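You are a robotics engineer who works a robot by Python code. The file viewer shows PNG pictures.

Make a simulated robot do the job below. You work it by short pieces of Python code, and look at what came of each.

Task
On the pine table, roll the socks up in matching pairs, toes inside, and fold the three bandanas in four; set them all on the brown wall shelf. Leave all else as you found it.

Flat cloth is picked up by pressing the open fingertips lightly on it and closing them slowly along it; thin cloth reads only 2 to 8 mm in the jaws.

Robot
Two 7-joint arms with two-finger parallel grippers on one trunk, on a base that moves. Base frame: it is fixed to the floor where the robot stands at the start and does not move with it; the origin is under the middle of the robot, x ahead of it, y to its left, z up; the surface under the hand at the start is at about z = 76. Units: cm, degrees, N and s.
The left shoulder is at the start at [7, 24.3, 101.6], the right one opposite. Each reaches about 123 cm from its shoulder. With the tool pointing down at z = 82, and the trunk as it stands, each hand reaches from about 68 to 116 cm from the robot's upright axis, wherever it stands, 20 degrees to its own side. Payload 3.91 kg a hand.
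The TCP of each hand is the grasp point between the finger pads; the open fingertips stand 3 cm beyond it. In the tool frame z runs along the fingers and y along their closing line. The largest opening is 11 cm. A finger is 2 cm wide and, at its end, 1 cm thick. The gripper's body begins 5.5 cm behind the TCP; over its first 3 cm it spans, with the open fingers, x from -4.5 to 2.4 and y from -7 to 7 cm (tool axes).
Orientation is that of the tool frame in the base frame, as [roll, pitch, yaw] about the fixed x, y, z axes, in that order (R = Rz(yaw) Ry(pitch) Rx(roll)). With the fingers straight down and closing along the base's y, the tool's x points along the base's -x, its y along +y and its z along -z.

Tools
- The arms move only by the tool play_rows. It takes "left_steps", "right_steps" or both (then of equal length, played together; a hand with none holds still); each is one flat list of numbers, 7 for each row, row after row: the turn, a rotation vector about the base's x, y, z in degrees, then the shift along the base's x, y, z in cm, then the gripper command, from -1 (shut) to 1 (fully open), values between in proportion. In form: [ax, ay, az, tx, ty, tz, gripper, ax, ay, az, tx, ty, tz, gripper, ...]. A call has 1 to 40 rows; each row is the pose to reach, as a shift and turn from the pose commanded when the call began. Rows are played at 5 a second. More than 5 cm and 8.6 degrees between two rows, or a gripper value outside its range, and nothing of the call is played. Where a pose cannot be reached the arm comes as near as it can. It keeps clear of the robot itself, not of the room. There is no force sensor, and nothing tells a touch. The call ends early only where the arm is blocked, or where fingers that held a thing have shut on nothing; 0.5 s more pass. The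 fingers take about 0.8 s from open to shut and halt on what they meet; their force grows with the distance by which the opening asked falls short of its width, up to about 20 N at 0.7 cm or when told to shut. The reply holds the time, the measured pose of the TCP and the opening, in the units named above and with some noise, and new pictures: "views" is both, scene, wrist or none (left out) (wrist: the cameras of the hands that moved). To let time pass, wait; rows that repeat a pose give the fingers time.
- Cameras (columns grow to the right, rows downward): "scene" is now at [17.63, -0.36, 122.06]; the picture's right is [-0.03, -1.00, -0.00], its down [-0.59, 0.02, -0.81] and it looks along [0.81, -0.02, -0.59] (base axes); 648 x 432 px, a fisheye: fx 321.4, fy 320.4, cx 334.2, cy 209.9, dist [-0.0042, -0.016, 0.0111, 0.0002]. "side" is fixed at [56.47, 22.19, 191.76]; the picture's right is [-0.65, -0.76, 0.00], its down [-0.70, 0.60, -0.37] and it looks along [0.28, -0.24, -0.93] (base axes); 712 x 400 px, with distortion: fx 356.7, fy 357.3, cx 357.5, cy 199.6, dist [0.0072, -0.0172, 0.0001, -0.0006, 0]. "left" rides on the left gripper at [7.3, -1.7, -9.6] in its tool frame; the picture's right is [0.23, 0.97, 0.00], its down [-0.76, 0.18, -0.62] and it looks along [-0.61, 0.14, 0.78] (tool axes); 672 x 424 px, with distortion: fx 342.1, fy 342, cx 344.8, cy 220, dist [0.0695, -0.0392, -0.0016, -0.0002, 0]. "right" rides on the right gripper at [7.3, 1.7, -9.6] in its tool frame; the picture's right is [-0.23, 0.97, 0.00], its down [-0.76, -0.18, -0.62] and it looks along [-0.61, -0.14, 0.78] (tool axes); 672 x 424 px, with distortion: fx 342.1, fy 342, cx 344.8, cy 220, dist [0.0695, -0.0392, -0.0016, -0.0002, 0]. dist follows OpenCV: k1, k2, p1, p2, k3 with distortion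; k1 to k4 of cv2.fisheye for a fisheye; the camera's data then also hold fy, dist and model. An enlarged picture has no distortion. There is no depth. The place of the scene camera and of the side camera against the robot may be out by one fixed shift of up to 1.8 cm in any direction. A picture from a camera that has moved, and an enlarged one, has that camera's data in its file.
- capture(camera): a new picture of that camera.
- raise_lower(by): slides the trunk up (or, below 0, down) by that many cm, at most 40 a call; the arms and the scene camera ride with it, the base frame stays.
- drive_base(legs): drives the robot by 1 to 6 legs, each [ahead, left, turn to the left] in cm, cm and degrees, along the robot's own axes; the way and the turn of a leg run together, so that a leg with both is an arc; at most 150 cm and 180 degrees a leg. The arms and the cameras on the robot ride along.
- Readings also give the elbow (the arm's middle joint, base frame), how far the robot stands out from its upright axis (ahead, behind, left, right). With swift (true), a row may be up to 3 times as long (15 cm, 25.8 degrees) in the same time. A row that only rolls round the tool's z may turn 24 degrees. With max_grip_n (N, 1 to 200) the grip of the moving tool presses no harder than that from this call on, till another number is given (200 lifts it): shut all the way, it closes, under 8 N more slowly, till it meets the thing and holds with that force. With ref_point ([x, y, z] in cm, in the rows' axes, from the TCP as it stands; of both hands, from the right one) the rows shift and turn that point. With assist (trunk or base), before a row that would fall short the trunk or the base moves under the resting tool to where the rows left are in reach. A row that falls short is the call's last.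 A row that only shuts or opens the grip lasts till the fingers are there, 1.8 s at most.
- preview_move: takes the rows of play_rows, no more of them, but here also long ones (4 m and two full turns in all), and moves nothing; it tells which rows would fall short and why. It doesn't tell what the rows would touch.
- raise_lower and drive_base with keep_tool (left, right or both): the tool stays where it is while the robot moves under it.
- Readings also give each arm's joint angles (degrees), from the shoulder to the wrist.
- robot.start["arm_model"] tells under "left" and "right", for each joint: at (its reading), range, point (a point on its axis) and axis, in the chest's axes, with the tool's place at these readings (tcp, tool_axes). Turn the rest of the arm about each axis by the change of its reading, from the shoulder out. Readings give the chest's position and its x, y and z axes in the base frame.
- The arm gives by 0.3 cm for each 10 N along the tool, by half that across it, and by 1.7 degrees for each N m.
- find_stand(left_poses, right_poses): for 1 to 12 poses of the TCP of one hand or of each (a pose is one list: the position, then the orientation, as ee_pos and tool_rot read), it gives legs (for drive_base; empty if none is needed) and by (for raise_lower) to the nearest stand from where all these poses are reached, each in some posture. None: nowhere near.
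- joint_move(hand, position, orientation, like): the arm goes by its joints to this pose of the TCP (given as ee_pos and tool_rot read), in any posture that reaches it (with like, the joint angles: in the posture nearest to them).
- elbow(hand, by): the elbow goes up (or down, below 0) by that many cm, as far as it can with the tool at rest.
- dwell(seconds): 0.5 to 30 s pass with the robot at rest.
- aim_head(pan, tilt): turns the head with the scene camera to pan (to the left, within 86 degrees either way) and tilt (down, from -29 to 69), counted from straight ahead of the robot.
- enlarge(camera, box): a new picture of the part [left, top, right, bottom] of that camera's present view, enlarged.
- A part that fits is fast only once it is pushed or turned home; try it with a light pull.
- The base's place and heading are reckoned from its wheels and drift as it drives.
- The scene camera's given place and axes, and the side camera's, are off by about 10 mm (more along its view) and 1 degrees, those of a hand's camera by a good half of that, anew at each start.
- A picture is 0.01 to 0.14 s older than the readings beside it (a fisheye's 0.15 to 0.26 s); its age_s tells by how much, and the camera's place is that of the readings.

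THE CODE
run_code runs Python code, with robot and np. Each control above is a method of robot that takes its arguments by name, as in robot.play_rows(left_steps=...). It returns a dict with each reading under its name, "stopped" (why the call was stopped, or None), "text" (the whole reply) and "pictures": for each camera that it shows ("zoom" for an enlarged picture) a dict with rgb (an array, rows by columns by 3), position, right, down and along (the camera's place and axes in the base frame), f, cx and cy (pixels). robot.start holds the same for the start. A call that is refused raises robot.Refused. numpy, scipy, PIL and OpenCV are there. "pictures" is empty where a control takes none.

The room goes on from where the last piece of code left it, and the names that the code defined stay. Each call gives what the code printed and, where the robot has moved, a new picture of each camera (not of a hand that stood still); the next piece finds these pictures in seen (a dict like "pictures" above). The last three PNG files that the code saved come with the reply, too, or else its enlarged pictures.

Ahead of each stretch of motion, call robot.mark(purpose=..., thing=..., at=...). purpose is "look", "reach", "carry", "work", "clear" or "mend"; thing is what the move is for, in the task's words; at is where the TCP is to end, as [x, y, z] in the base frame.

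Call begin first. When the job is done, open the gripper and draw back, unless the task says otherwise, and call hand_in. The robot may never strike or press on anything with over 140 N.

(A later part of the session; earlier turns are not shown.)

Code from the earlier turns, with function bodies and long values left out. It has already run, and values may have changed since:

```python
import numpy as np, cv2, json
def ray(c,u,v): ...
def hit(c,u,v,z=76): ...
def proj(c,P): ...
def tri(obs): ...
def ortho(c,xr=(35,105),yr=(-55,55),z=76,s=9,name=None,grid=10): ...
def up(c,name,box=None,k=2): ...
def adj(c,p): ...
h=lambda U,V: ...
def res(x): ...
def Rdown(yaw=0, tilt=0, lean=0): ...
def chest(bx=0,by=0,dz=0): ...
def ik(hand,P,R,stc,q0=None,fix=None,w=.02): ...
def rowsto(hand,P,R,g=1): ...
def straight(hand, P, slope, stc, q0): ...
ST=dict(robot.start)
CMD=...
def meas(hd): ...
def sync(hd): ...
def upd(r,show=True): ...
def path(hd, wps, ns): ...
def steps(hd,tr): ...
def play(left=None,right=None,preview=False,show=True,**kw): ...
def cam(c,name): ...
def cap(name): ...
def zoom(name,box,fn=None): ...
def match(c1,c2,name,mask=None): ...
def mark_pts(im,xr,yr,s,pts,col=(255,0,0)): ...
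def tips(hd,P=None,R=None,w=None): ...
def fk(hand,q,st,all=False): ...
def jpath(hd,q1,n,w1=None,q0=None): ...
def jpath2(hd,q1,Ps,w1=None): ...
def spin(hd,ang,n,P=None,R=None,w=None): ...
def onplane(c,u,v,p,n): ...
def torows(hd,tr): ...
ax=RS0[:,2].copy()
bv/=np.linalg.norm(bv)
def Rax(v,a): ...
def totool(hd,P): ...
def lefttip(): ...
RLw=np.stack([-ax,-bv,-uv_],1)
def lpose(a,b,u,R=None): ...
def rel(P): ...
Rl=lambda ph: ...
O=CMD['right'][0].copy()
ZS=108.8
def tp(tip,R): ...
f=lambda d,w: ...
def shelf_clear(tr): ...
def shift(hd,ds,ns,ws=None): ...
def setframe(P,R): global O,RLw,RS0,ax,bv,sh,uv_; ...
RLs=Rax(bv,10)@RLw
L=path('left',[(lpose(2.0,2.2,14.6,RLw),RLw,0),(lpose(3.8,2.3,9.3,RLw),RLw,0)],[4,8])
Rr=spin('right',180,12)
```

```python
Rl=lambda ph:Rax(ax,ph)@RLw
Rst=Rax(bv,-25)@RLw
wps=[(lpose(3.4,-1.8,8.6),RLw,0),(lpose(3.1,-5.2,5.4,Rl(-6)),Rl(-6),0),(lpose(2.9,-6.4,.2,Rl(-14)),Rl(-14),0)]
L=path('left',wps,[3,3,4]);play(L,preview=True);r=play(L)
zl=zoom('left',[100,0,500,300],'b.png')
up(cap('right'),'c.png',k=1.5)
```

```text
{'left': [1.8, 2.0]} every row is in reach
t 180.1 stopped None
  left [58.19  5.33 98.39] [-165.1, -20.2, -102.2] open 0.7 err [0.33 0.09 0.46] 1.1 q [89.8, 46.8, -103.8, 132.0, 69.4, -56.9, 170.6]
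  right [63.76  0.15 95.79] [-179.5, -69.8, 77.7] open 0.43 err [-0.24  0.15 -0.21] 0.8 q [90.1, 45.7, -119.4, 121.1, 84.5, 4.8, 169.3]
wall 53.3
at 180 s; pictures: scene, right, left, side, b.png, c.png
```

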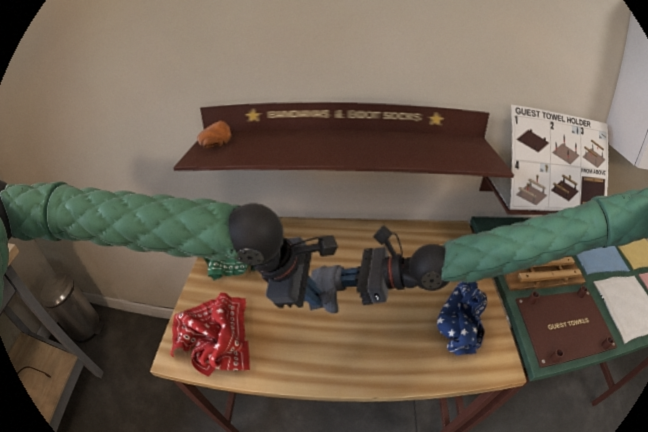

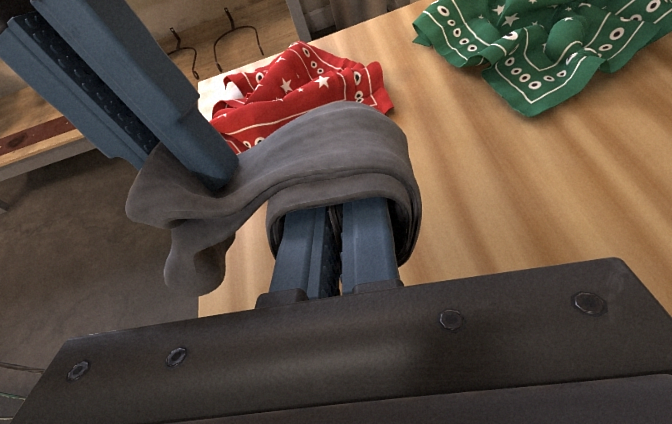

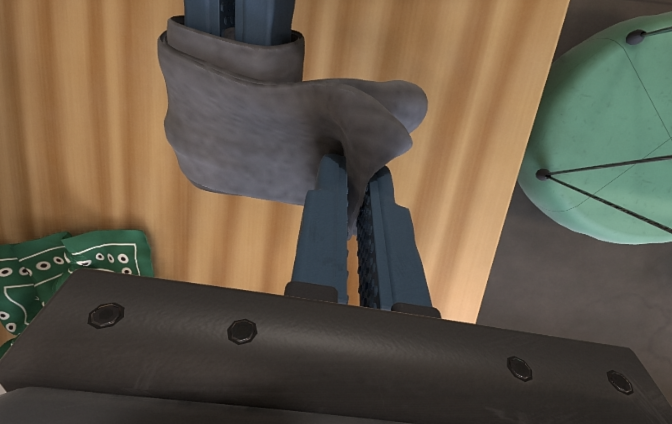

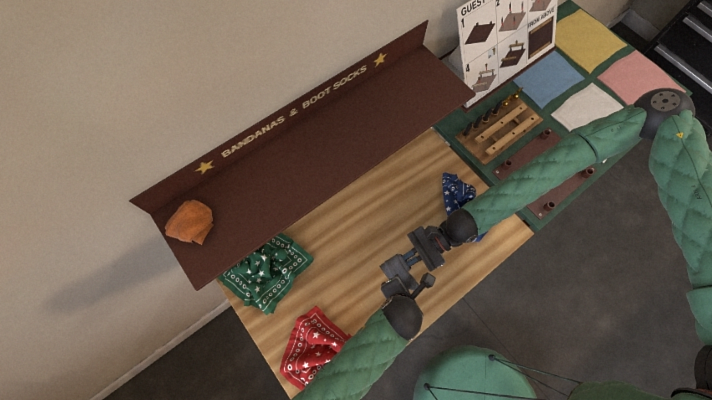

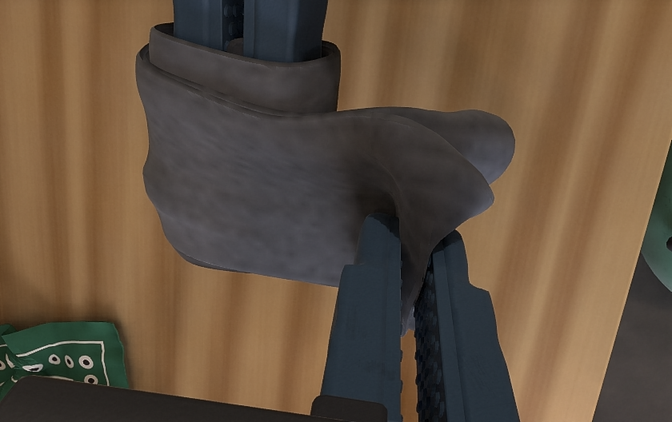

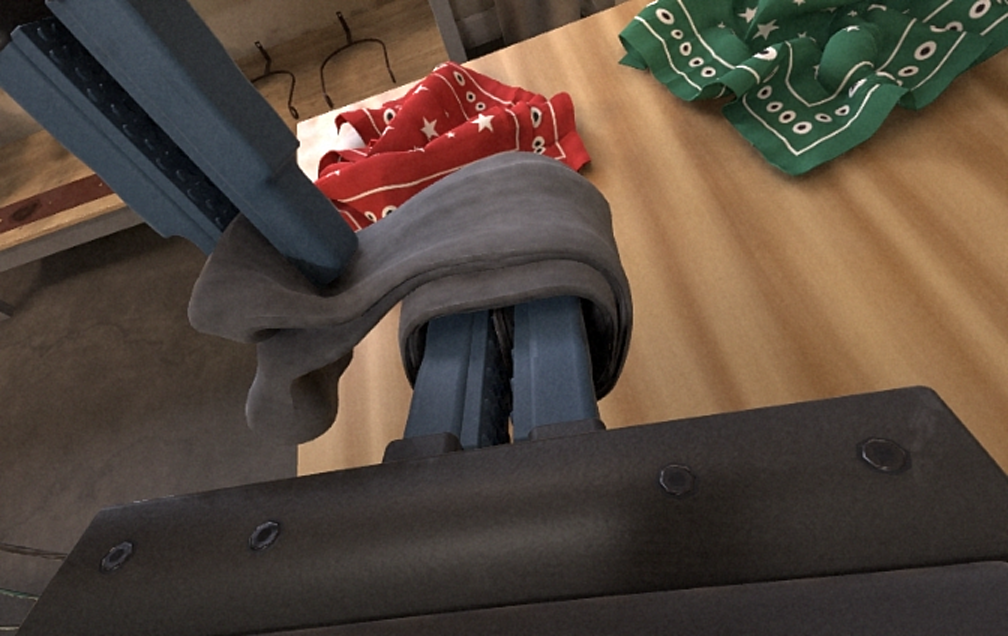

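```python
wps=[(lpose(2.9,-4.8,.9,Rl(-6)),Rl(-6),0),(lpose(2.9,-6.0,.9,Rl(-6)),Rl(-6),3.0),(lpose(2.6,-5.6,5,Rl(-2)),Rl(-2),4),(lpose(-1.2,-.8,4.5,Rst),Rst,9),(lpose(-2.2,-.8,1,Rst),Rst,9)]
L=path('left',wps,[3,3,3,5,3]);play(L,preview=True)
print(ik('left',lpose(-3.2,0,-1.3,Rst),Rst,ST,ST['left_joint angles']))
robot.mark(purpose='reach',thing='rolled grey socks',at=list(lpose(-3.2,0,-1.3,Rst)))
r=play(L)
up(cap('right'),'c.png',k=1.5)
zs=zoom('scene',[275,205,395,325],'a.png')
```

```text
{'left': [2.0, 5.0]} every row is in reach
(array([ 74.91359511,  43.00707906, -88.63520781, 115.83610305,
       103.08977636, -48.98889113, 139.43211781]), np.float64(0.002291883773302235))
t 183.9 stopped None
  left [63.34  0.58 99.85] [-179.6, -45.2, -102.7] open 9.04 err [0.04 0.02 0.04] 0.4 q [81.7, 45.3, -94.6, 117.6, 108.0, -45.7, 137.4]
  right [6.410e+01 4.000e-02 9.598e+01] [-179.7, -70.0, 77.6] open 0.43 err [ 0.1   0.04 -0.02] 0.5 q [90.1, 45.9, -119.1, 121.0, 84.6, 4.8, 169.4]
wall 78.1
at 184 s; pictures: scene, right, left, side, c.png, a.png
```

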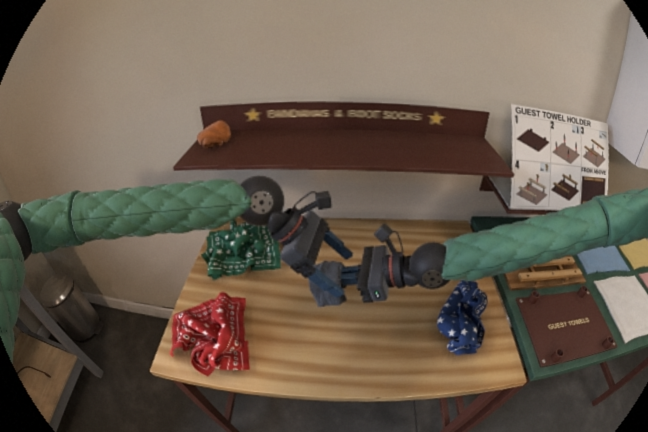

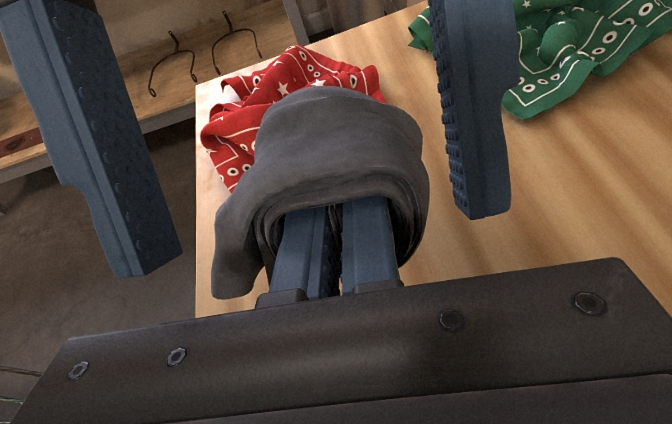

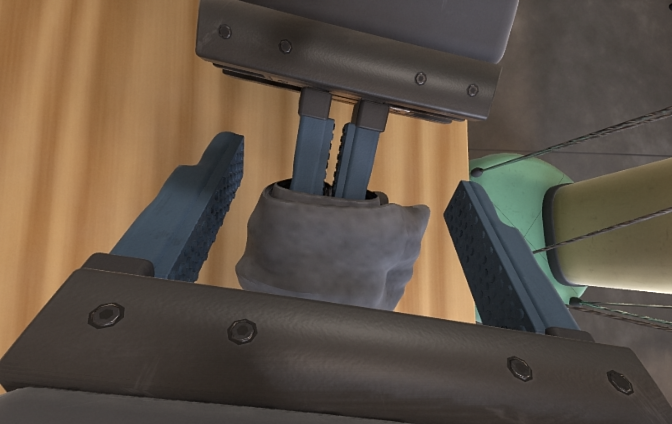

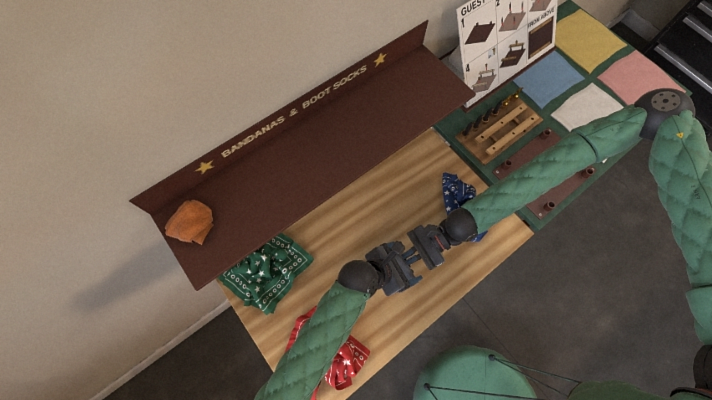

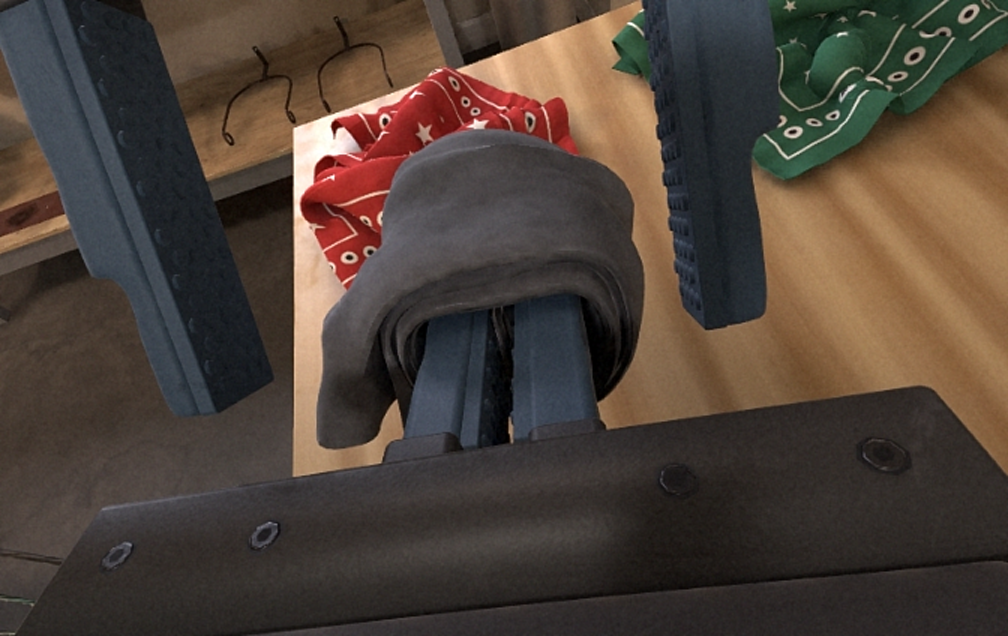

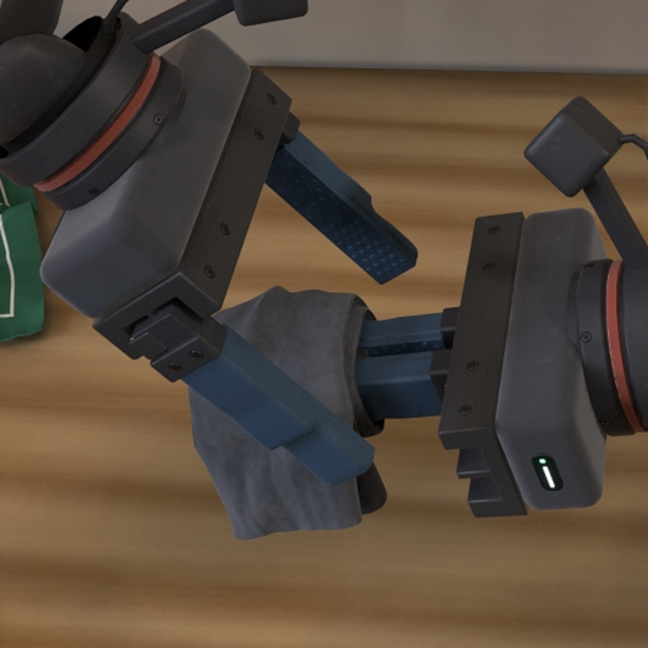

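```python
L=path('left',[(lpose(-3.4,-.3,-1.3,Rst),Rst,6.5),(lpose(-3.4,0,-1.3,Rst),Rst,4.0)],[4,3])
Rr=path('right',[(None,None,.85),(None,None,.85)],[1,6])
r=play(L,Rr,max_grip_n=6)
robot.mark(purpose='work',thing='rolled grey socks',at=list(lpose(-.4,0,-1.3,Rst)))
r=play(path('left',[(lpose(-.4,0,-1.3,Rst),Rst,4.0)],[7]))
up(cap('right'),'c.png',k=1.5)
zs=zoom('scene',[265,205,385,325],'a.png')
```

```text
t 188.6 stopped None
  left [63.61 -1.43 98.15] [-179.8, -45.3, -102.8] open 4.1 err [-0.06  0.05  0.09] 0.4 q [80.7, 42.9, -95.3, 116.0, 106.9, -44.6, 137.8]
  right [6.410e+01 9.000e-02 9.593e+01] [-178.0, -69.9, 76.0] open 0.7 err [ 0.1   0.09 -0.07] 0.6 q [92.4, 44.8, -121.9, 120.9, 84.4, 6.6, 171.2]
wall 70.6
t 190.3 stopped None
  left [64.29  1.31 97.1 ] [-179.9, -45.3, -102.7] open 4.0 err [0.01 0.04 0.06] 0.3 q [79.3, 45.3, -94.6, 115.5, 108.3, -45.6, 134.0]
  right [64.14  0.14 95.89] [-179.3, -70.0, 77.4] open 0.82 err [ 0.14  0.14 -0.11] 0.7 q [92.1, 44.9, -121.5, 120.8, 84.5, 6.5, 170.4]
wall 27.1
at 191 s; pictures: scene, right, left, side, c.png, a.png
```

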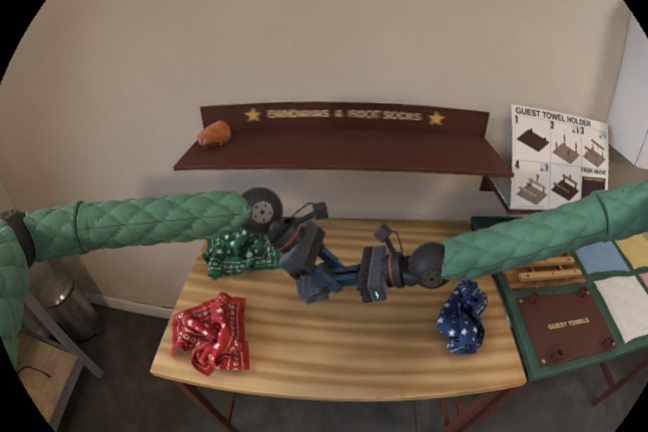

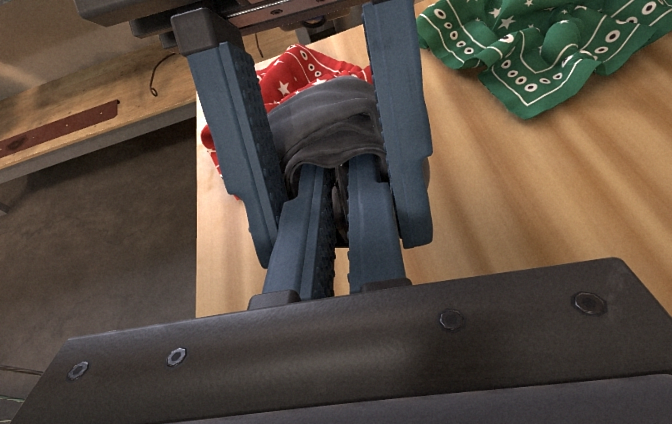

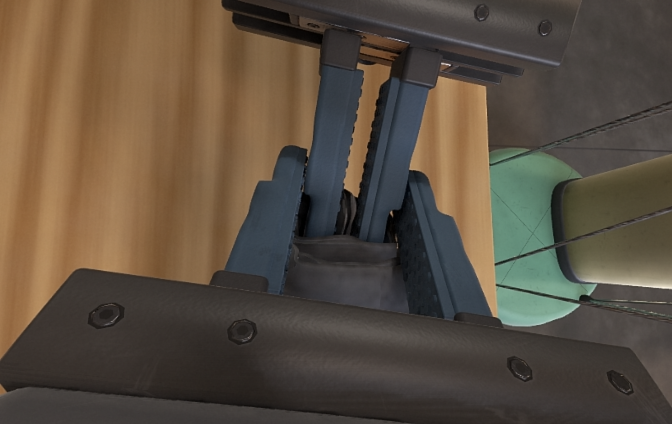

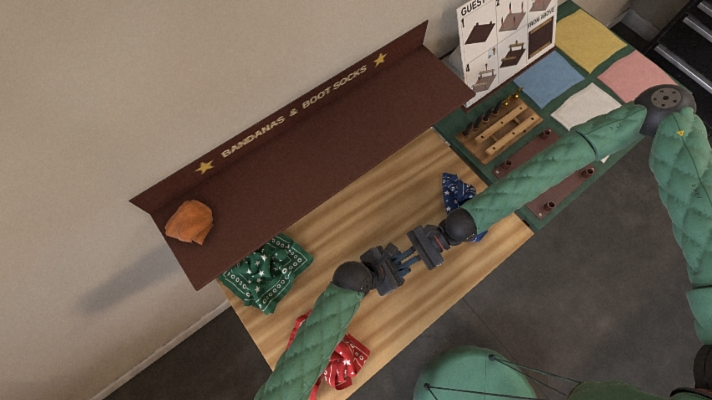

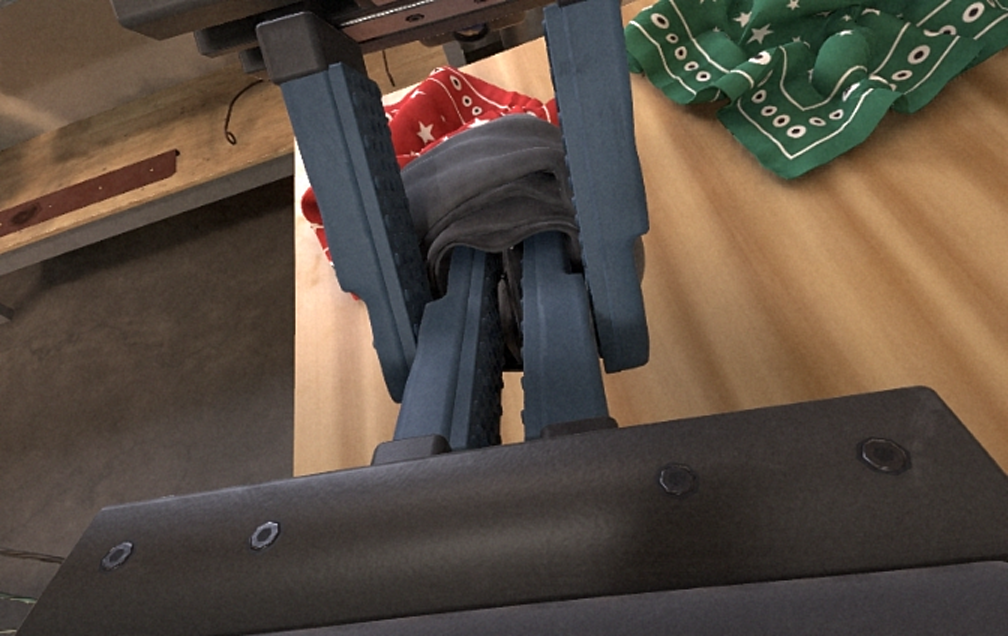

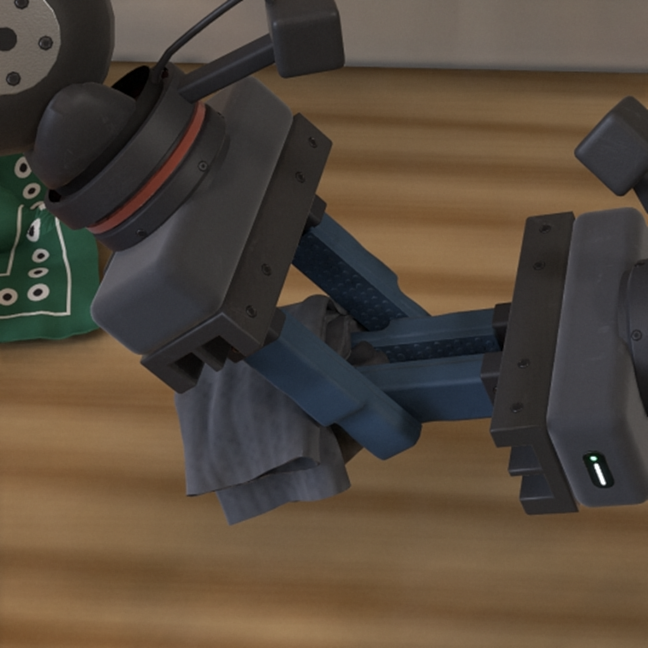

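```python
robot.mark(purpose='reach',thing='rolled grey socks',at=list(lpose(4.6,-.3,-2.4)))
r=play(right=path('right',[(None,None,0)],[2]),max_grip_n=8)
wps=[(lpose(-1.2,0,-.9,Rst),Rst,5),(lpose(-.2,-.8,3.6,Rax(bv,-18)@RLw),Rax(bv,-18)@RLw,9),(lpose(4.6,-1.2,3.6),RLw,10.5)]
L=path('left',wps,[2,4,5]);play(L,preview=True);r=play(L)
up(cap('right'),'c.png',k=1.5)
zs=zoom('scene',[265,205,385,325],'a.png')
```

```text
t 191.6 stopped stopped in row 1 (left hand): the held thing left the tool; the commanded pose is now the measured one
  left [64.3   1.31 97.1 ] [-179.8, -45.3, -102.8] open 3.99 err [0.02 0.04 0.06] 0.4 q [79.3, 45.3, -94.6, 115.5, 108.3, -45.7, 134.0]
  right [64.08  0.14 95.9 ] [-178.6, -70.0, 76.8] open 0.52 err [ 0.08  0.14 -0.1 ] 0.8 q [94.7, 43.7, -124.8, 120.8, 85.7, 8.8, 170.6]
time_s: 191.6
left_ee_pos: [64.3, 1.31, 97.1]
left_tool_rot: [-179.8, -45.3, -102.8]
left_opening: 3.99
left_joint angles: [79.3, 45.3, -94.6, 115.5, 108.3, -45.7, 134.0]
left_elbow: [46.9, 60.1, 118.6]
right_ee_pos: [64.08, 0.14, 95.9]
right_tool_rot: [-178.6, -70.0, 76.8]
right_opening: 0.52
right_joint angles: [94.7, 43.7, -124.8, 120.8, 85.7, 8.8, 170.6]
right_elbow: [48.2, -59.4, 127.7]
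right joints allow a turn about the tool's z of: [0.0, -360.0]
trunk travel left (down, up): [-71.0, 23.0]
robot x, y, heading: [-0.04, -0.02, -0.0]
stands out: [74.0, 27.0, 68.0, 69.0]
chest position: [1.21, -0.01, 126.41]
chest axes: [[1.0, 0.0, -0.0096], [0.0, 1.0, 0.0001], [0.0096, -0.0001, 1.0]]
head pan, tilt: [-1.5, 35.7]
stopped in row 1 (left hand): the held thing left the tool; the commanded pose is now the measured one
wall 14.5
{'left': [1.5, 3.6]} every row is in reach
t 194.5 stopped None
  left [ 64.28   6.73 100.68] [179.9, -20.5, -102.6] open 10.46 err [0.03 0.05 0.05] 0.5 q [92.7, 44.7, -101.7, 119.3, 97.0, -62.5, 148.7]
  right [64.05  0.12 95.9 ] [-178.6, -69.9, 76.9] open 0.39 err [ 0.05  0.12 -0.1 ] 0.9 q [95.1, 43.6, -125.1, 120.9, 85.9, 9.0, 170.6]
wall 38.0
at 195 s; pictures: scene, right, left, side, c.png, a.png
```

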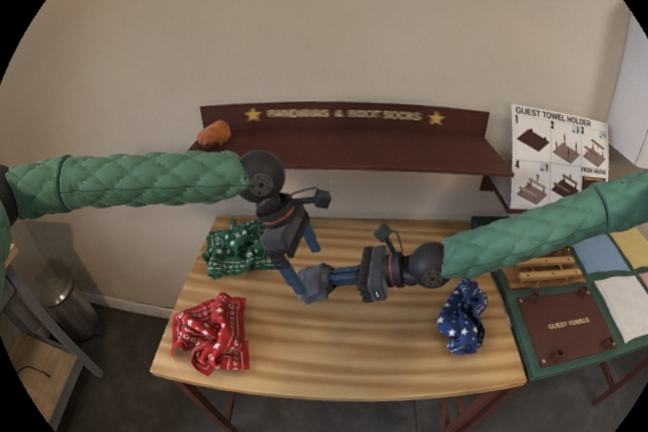

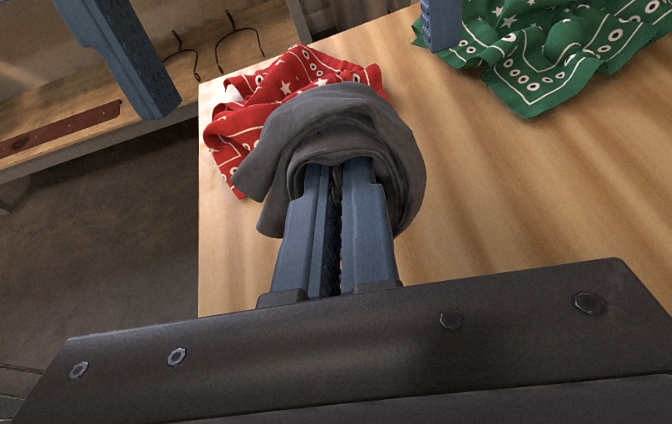

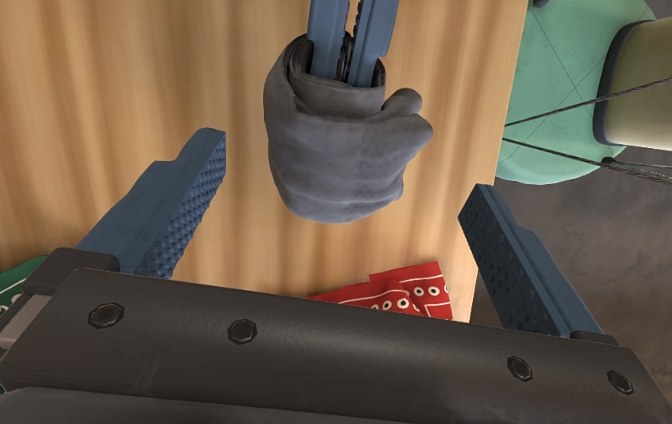

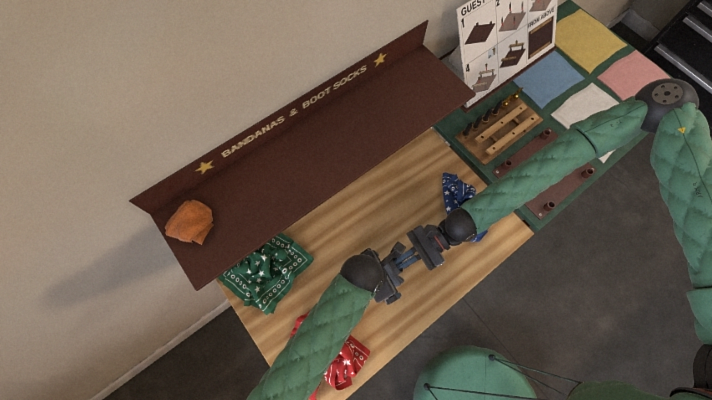

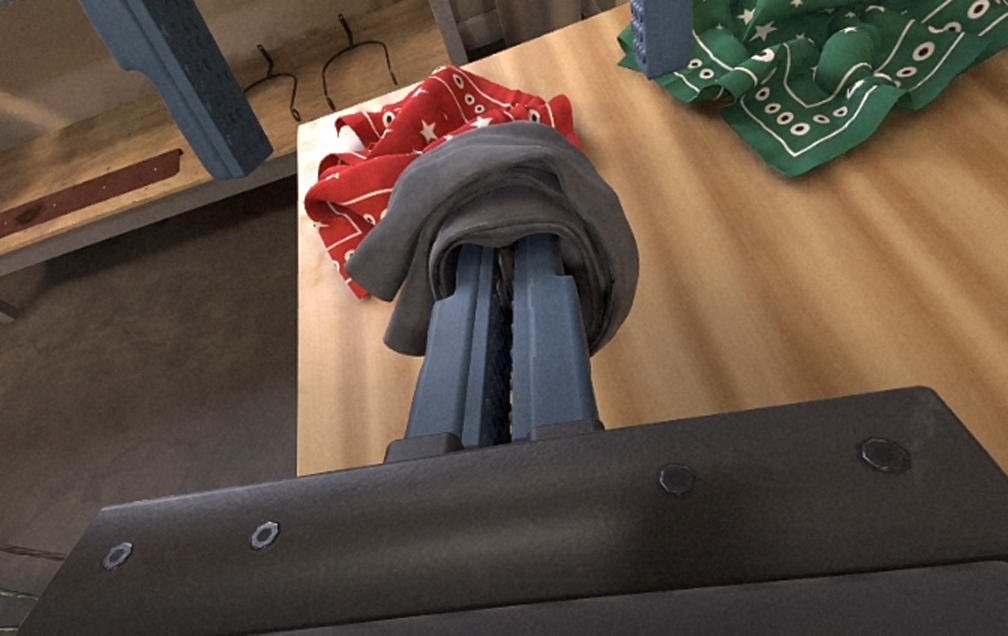

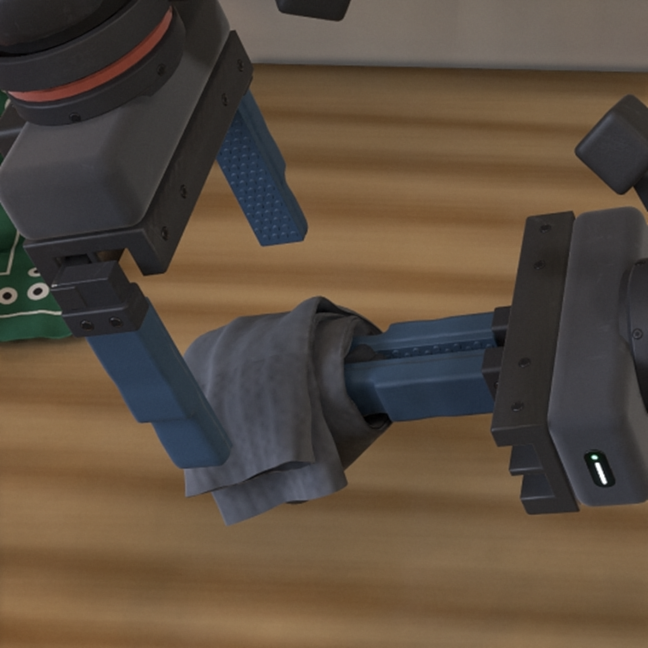

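```python
sync('left');sync('right')
wps=[(lpose(4.7,.7,2.2),RLw,7.0),(lpose(4.7,.7,-2.2),RLw,5.6),(lpose(4.7,.1,-3.0),RLw,0),(None,None,0)]
L=path('left',wps,[3,4,4,1]);r=play(L,max_grip_n=10)
robot.mark(purpose='clear',thing='rolled grey socks',at=list(O-6*ax))
P=CMD['right'][0].copy()
r=play(right=path('right',[(None,None,.9),(None,None,.9),(P-3.5*ax,None,.9)],[1,2,6]))
zr=zoom('right',[200,50,480,270],'c.png')
zs=zoom('scene',[265,205,385,325],'a.png')
```

```text
t 198.1 stopped None
  left [65.05  4.31 94.42] [-180.0, -19.8, -102.8] open 3.45 err [-0.    0.02  0.03] 0.3 q [88.4, 40.9, -103.7, 116.1, 91.9, -59.8, 149.7]
  right [6.409e+01 6.000e-02 9.596e+01] [-178.7, -70.0, 77.0] open 0.38 err [ 0.04 -0.06  0.06] 0.1 q [95.6, 43.3, -125.9, 120.9, 86.2, 9.6, 170.5]
wall 46.2
t 201.5 stopped None
  left [65.07  4.28 94.44] [-180.0, -19.6, -102.9] open 1.79 err [ 0.02 -0.01  0.05] 0.6 q [88.5, 40.8, -103.6, 116.1, 91.8, -60.0, 149.8]
  right [63.1  -2.88 97.08] [179.6, -69.8, 77.7] open 0.95 err [-0.24  0.21 -0.02] 1.1 q [112.1, 35.2, -147.0, 123.5, 93.1, 26.3, 170.4]
wall 68.5
at 202 s; pictures: scene, right, left, side, c.png, a.png
```

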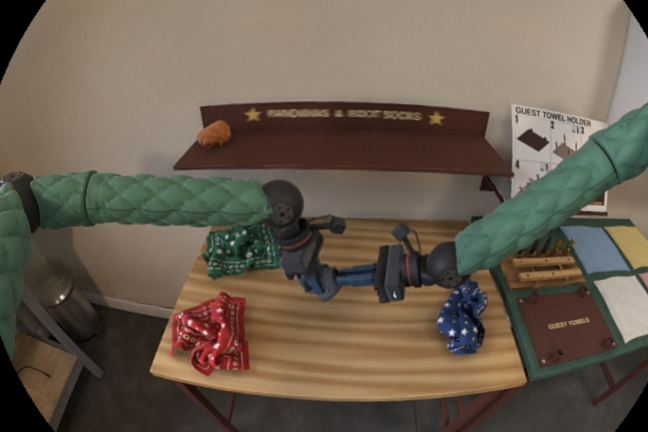

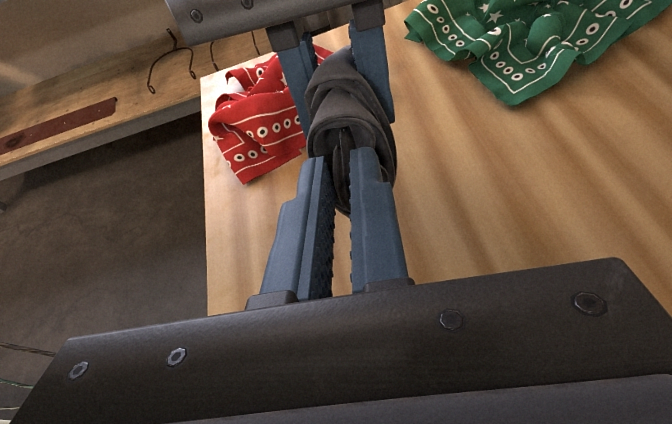

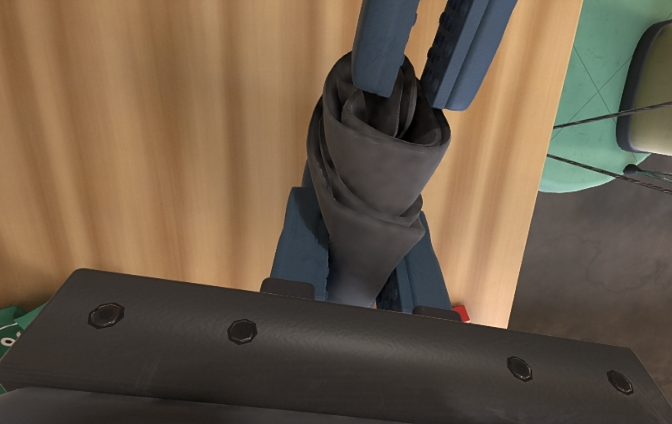

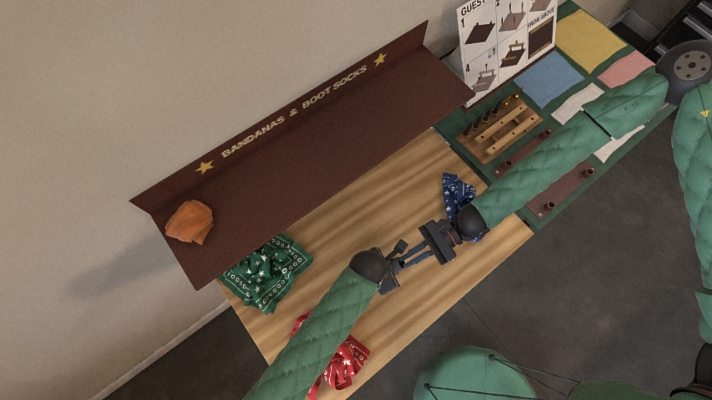

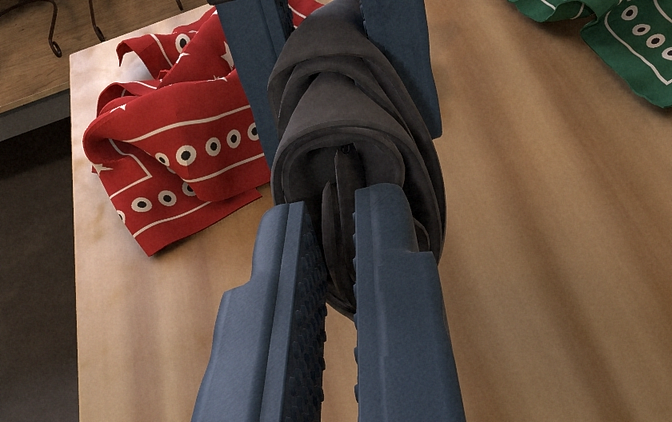

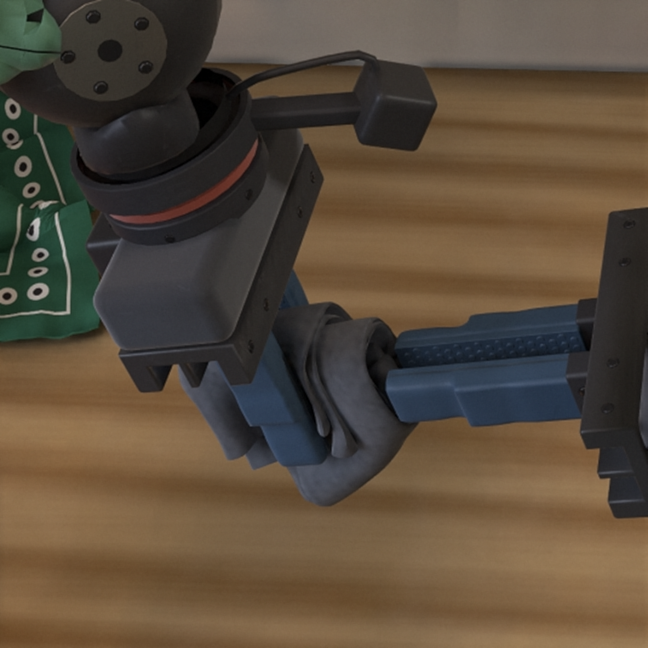

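```python
sync('right')
zc=zoom('side',[130,170,290,300]);ortho(zc,xr=(84,114),yr=(5,45),z=110.5,s=20,grid=5,name='a.png')
zc2=zoom('side',[205,215,335,330],'b.png')
zc3=zoom('scene',[160,280,270,390],'c.png')
```

```text
at 204 s; pictures: a.png, b.png, c.png
```

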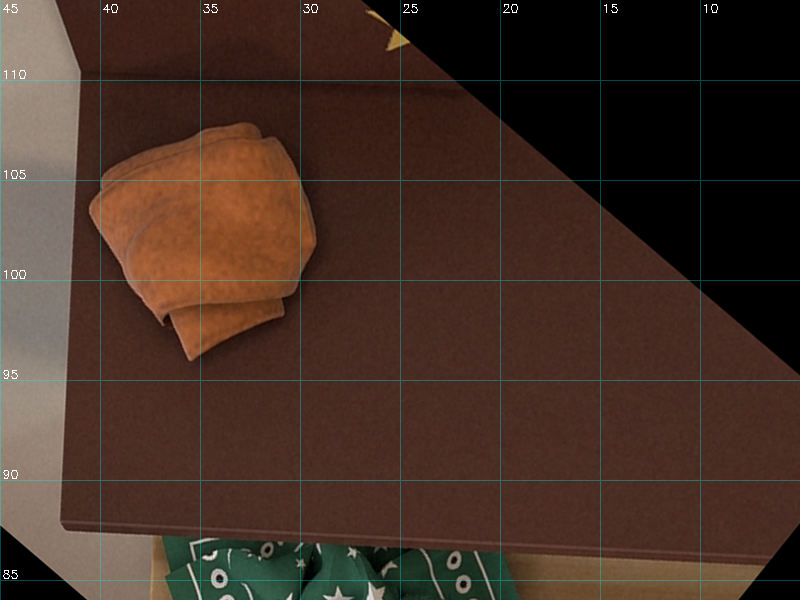

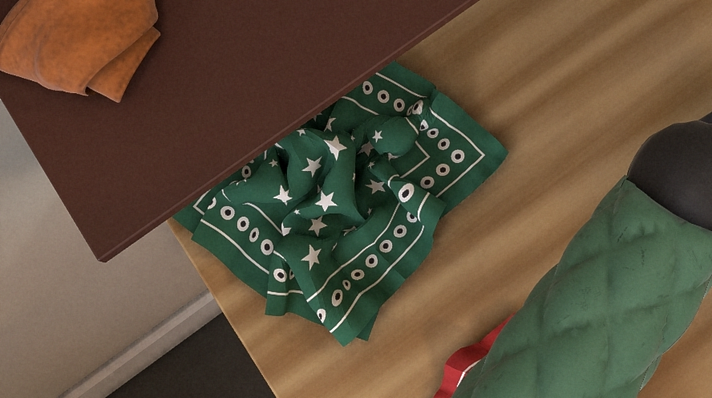

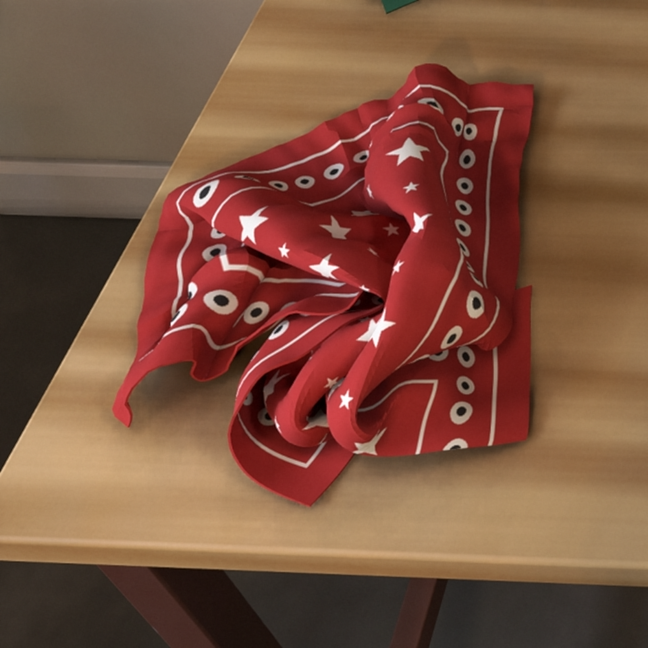

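```python
Rf=Rdown(84,0,-40)
wps=[([66,11,104],Rdown(78,-12),0),([76,20,120],Rdown(80,-3,-12),0),(tp([98,24.6,ZS+8],Rf),Rdown(84,0,-32),0),(tp([103,24.6,ZS+3.8],Rf),Rf,0),(tp([101,24.6,ZS+1.8],Rf),Rf,0)]
L=path('left',wps,[4,6,7,4,4]);play(L,preview=True)
print(ik('left',wps[-1][0],Rf,ST,ST['left_joint angles']),[shelf_clear([l]) for l in L])
```

```text
{'left': [4.2, 3.0]} every row is in reach
(array([ 100.74743329,   43.49625613, -103.76488778,   90.231485  ,
         67.26160432,  -54.35387627,  140.83656618]), np.float64(0.0006500415707048541)) [np.float64(13.5), np.float64(13.3), np.float64(13.3), np.float64(13.1), np.float64(13.0), np.float64(13.5), np.float64(14.8), np.float64(14.7), np.float64(13.6), np.float64(12.3), np.float64(10.4), np.float64(8.6), np.float64(7.2), np.float64(6.7), np.float64(6.6), np.float64(6.5), np.float64(6.3), np.float64(5.7), np.float64(4.5), np.float64(3.2), np.float64(2.3), np.float64(1.6), np.float64(1.0), np.float64(0.5), np.float64(0.3)]
at 204 s; pictures: scene, side
```

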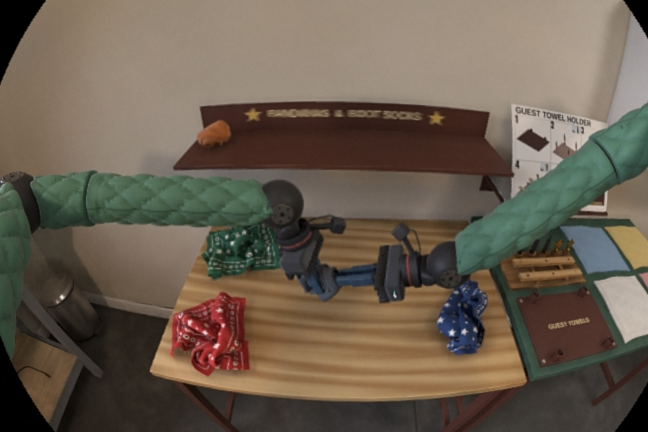

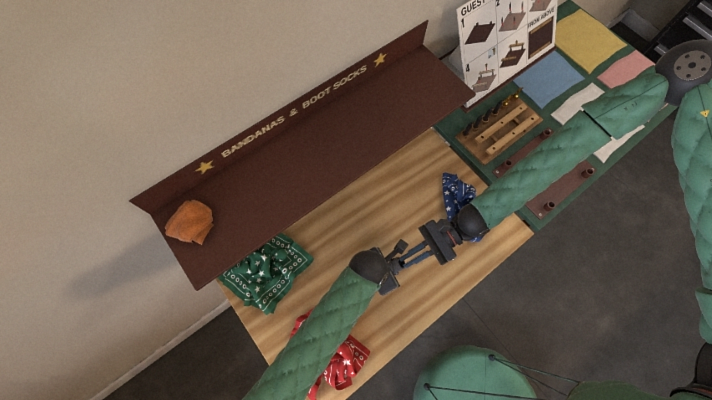

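```python
robot.mark(purpose='carry',thing='rolled grey socks',at=list(wps[-1][0]))
r=play(L)
zs=zoom('scene',[190,85,290,185],'a.png')
zoom('side',[150,160,280,270],'b.png');
```

```text
t 209.8 stopped None
  left [ 99.02  24.74 112.87] [-140.0, 0.4, -95.9] open 1.74 err [-0.06 -0.06 -0.03] 0.4 q [99.9, 43.6, -102.4, 90.4, 66.4, -55.5, 140.7]
  right [63.13 -2.85 97.08] [179.6, -69.8, 77.7] open 0.95 err [0.03 0.03 0.  ] 0.0 q [112.2, 35.3, -147.0, 123.6, 93.1, 26.3, 170.4]
wall 118.6
at 210 s; pictures: scene, left, side, a.png, b.png
```

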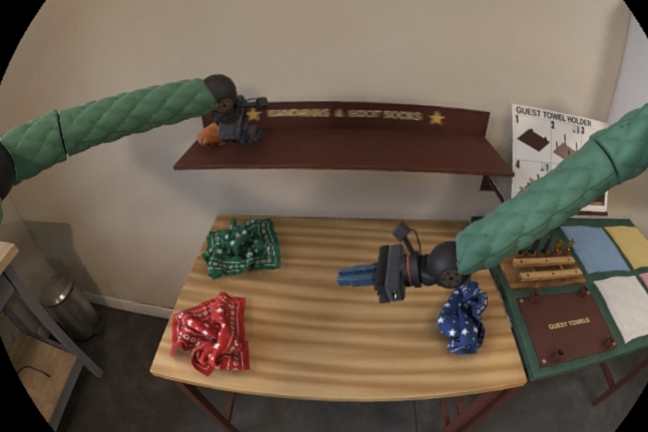

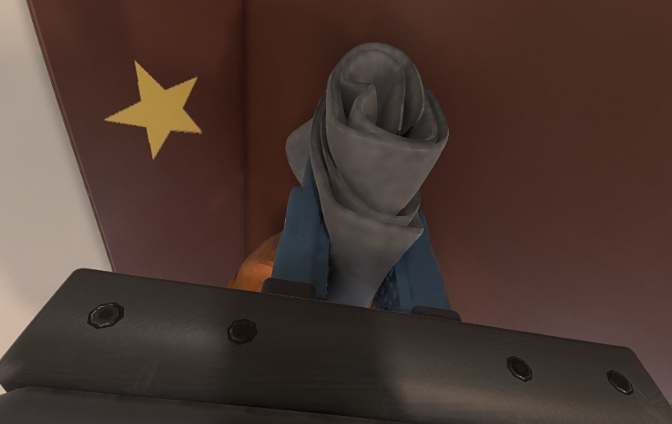

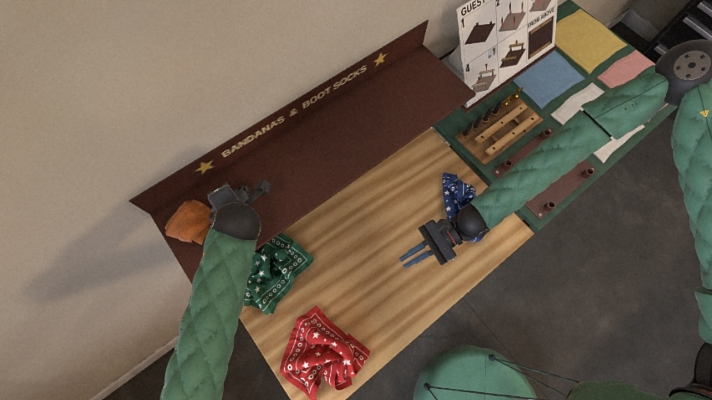

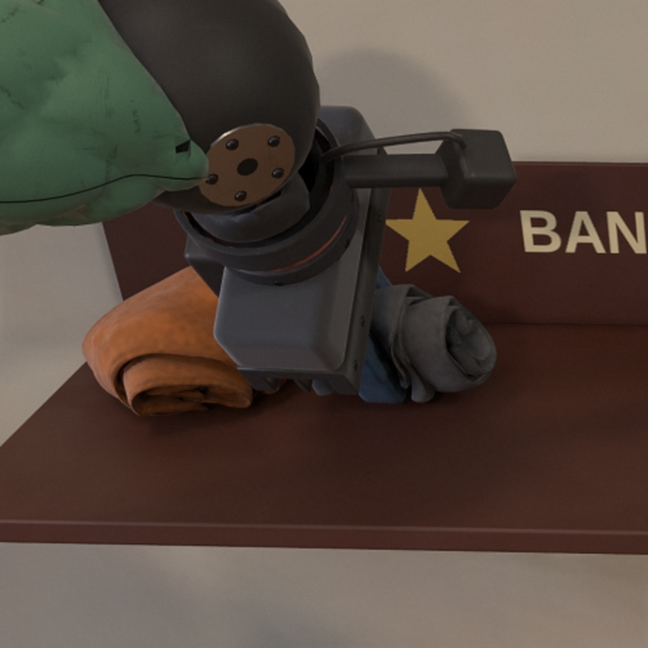

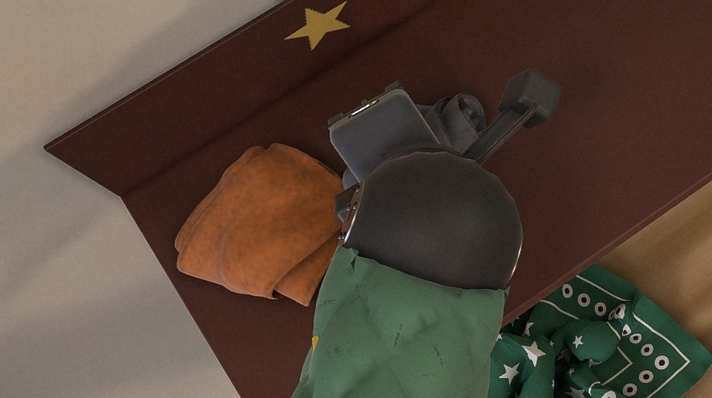

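```python
P0=CMD['left'][0].copy();yt=Rf[:,1];zt=Rf[:,2]
f=lambda d,w:P0+np.array(d)-(w-1.74)/2*yt
wps=[(f([-.6,0,-.1],4.5),Rf,4.5),(f([-2.5,0,0],8),Rf,8),(f([-2.5,0,0],8)-6*zt,Rdown(82,0,-36),8),([84,24,123],Rdown(66,0,-22),7)]
robot.mark(purpose='clear',thing='rolled grey socks',at=[84,24,123])
L=path('left',wps,[3,3,4,4]);play(L,preview=True);r=play(L)
zs=zoom('scene',[185,100,275,190],'a.png')
zoom('side',[150,160,280,270],'b.png');
zoom('left',[100,0,580,300],'c.png');
```

```text
{'left': [3.7, 5.3]} every row is in reach
t 213.5 stopped None
  left [ 83.96  24.   123.01] [-157.9, 0.1, -114.0] open 6.93 err [-0.04  0.    0.01] 0.1 q [108.9, 50.5, -99.0, 102.9, 91.8, -73.2, 119.1]
  right [63.11 -2.81 97.09] [179.6, -69.7, 77.7] open 0.95 err [0.01 0.07 0.01] 0.1 q [112.0, 35.2, -147.1, 123.4, 93.0, 26.4, 170.4]
wall 34.9
at 214 s; pictures: scene, left, side, a.png, b.png, c.png
```

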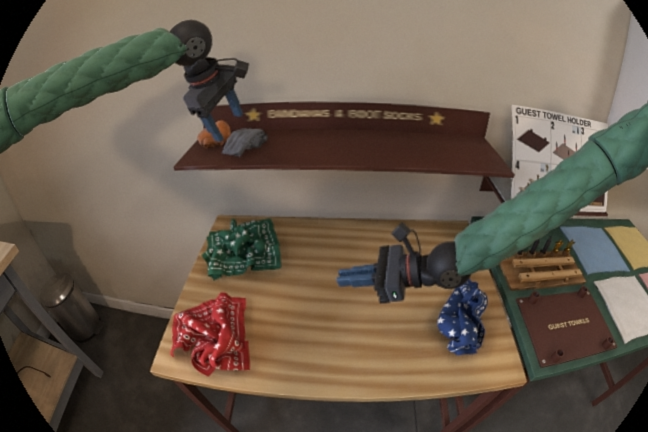

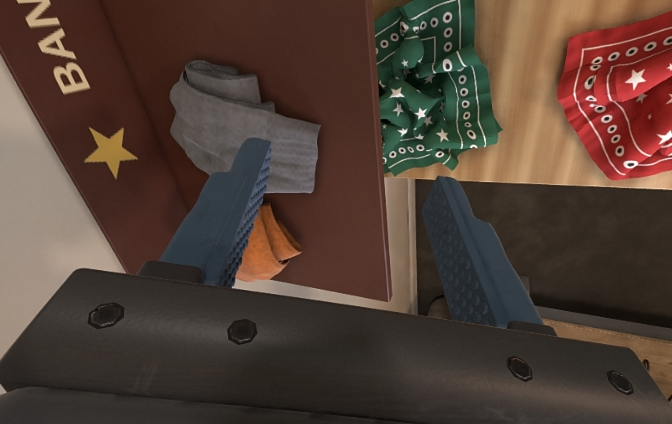

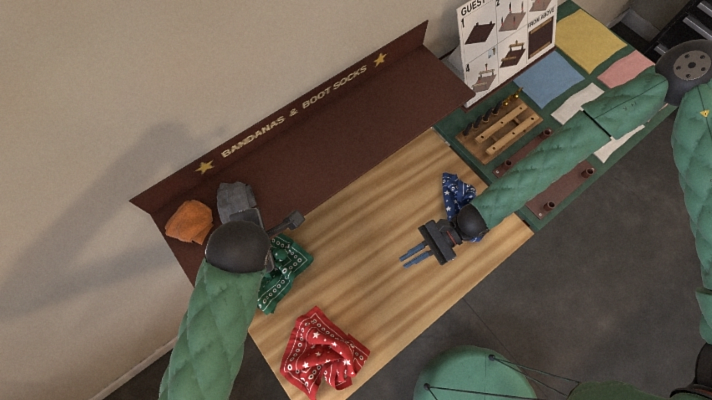

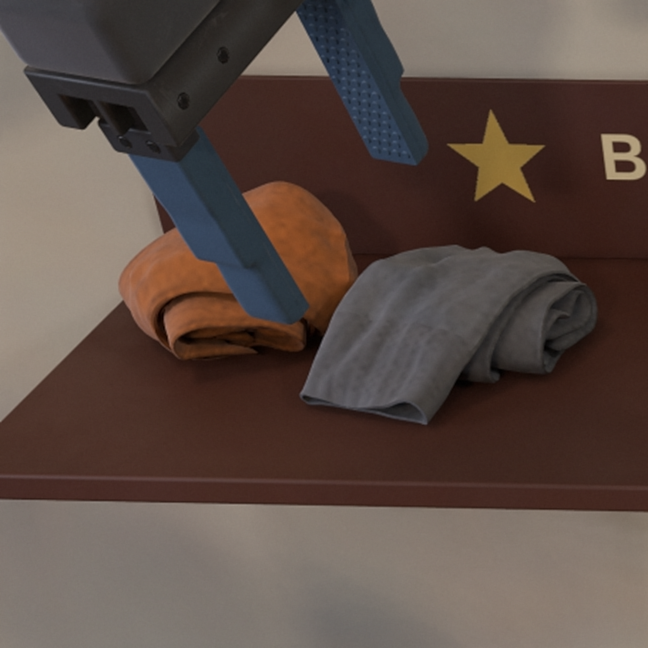

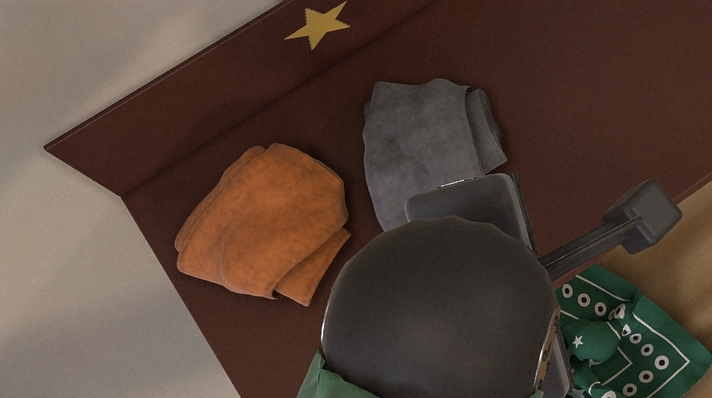

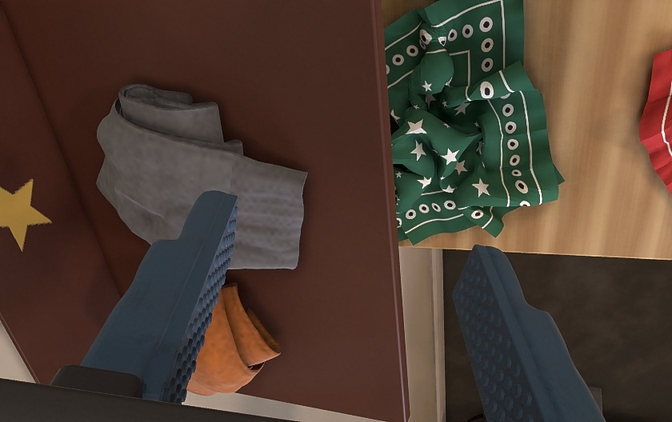

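```python
zl=zoom('left',[150,40,350,210],'c.png')
zs=zoom('scene',[215,115,275,170],'a.png')
im=ortho(cap('left'),xr=(86,112),yr=(10,42),z=110,s=26,grid=2,name='b.png')
```

```text
at 214 s; pictures: c.png, a.png, b.png
```

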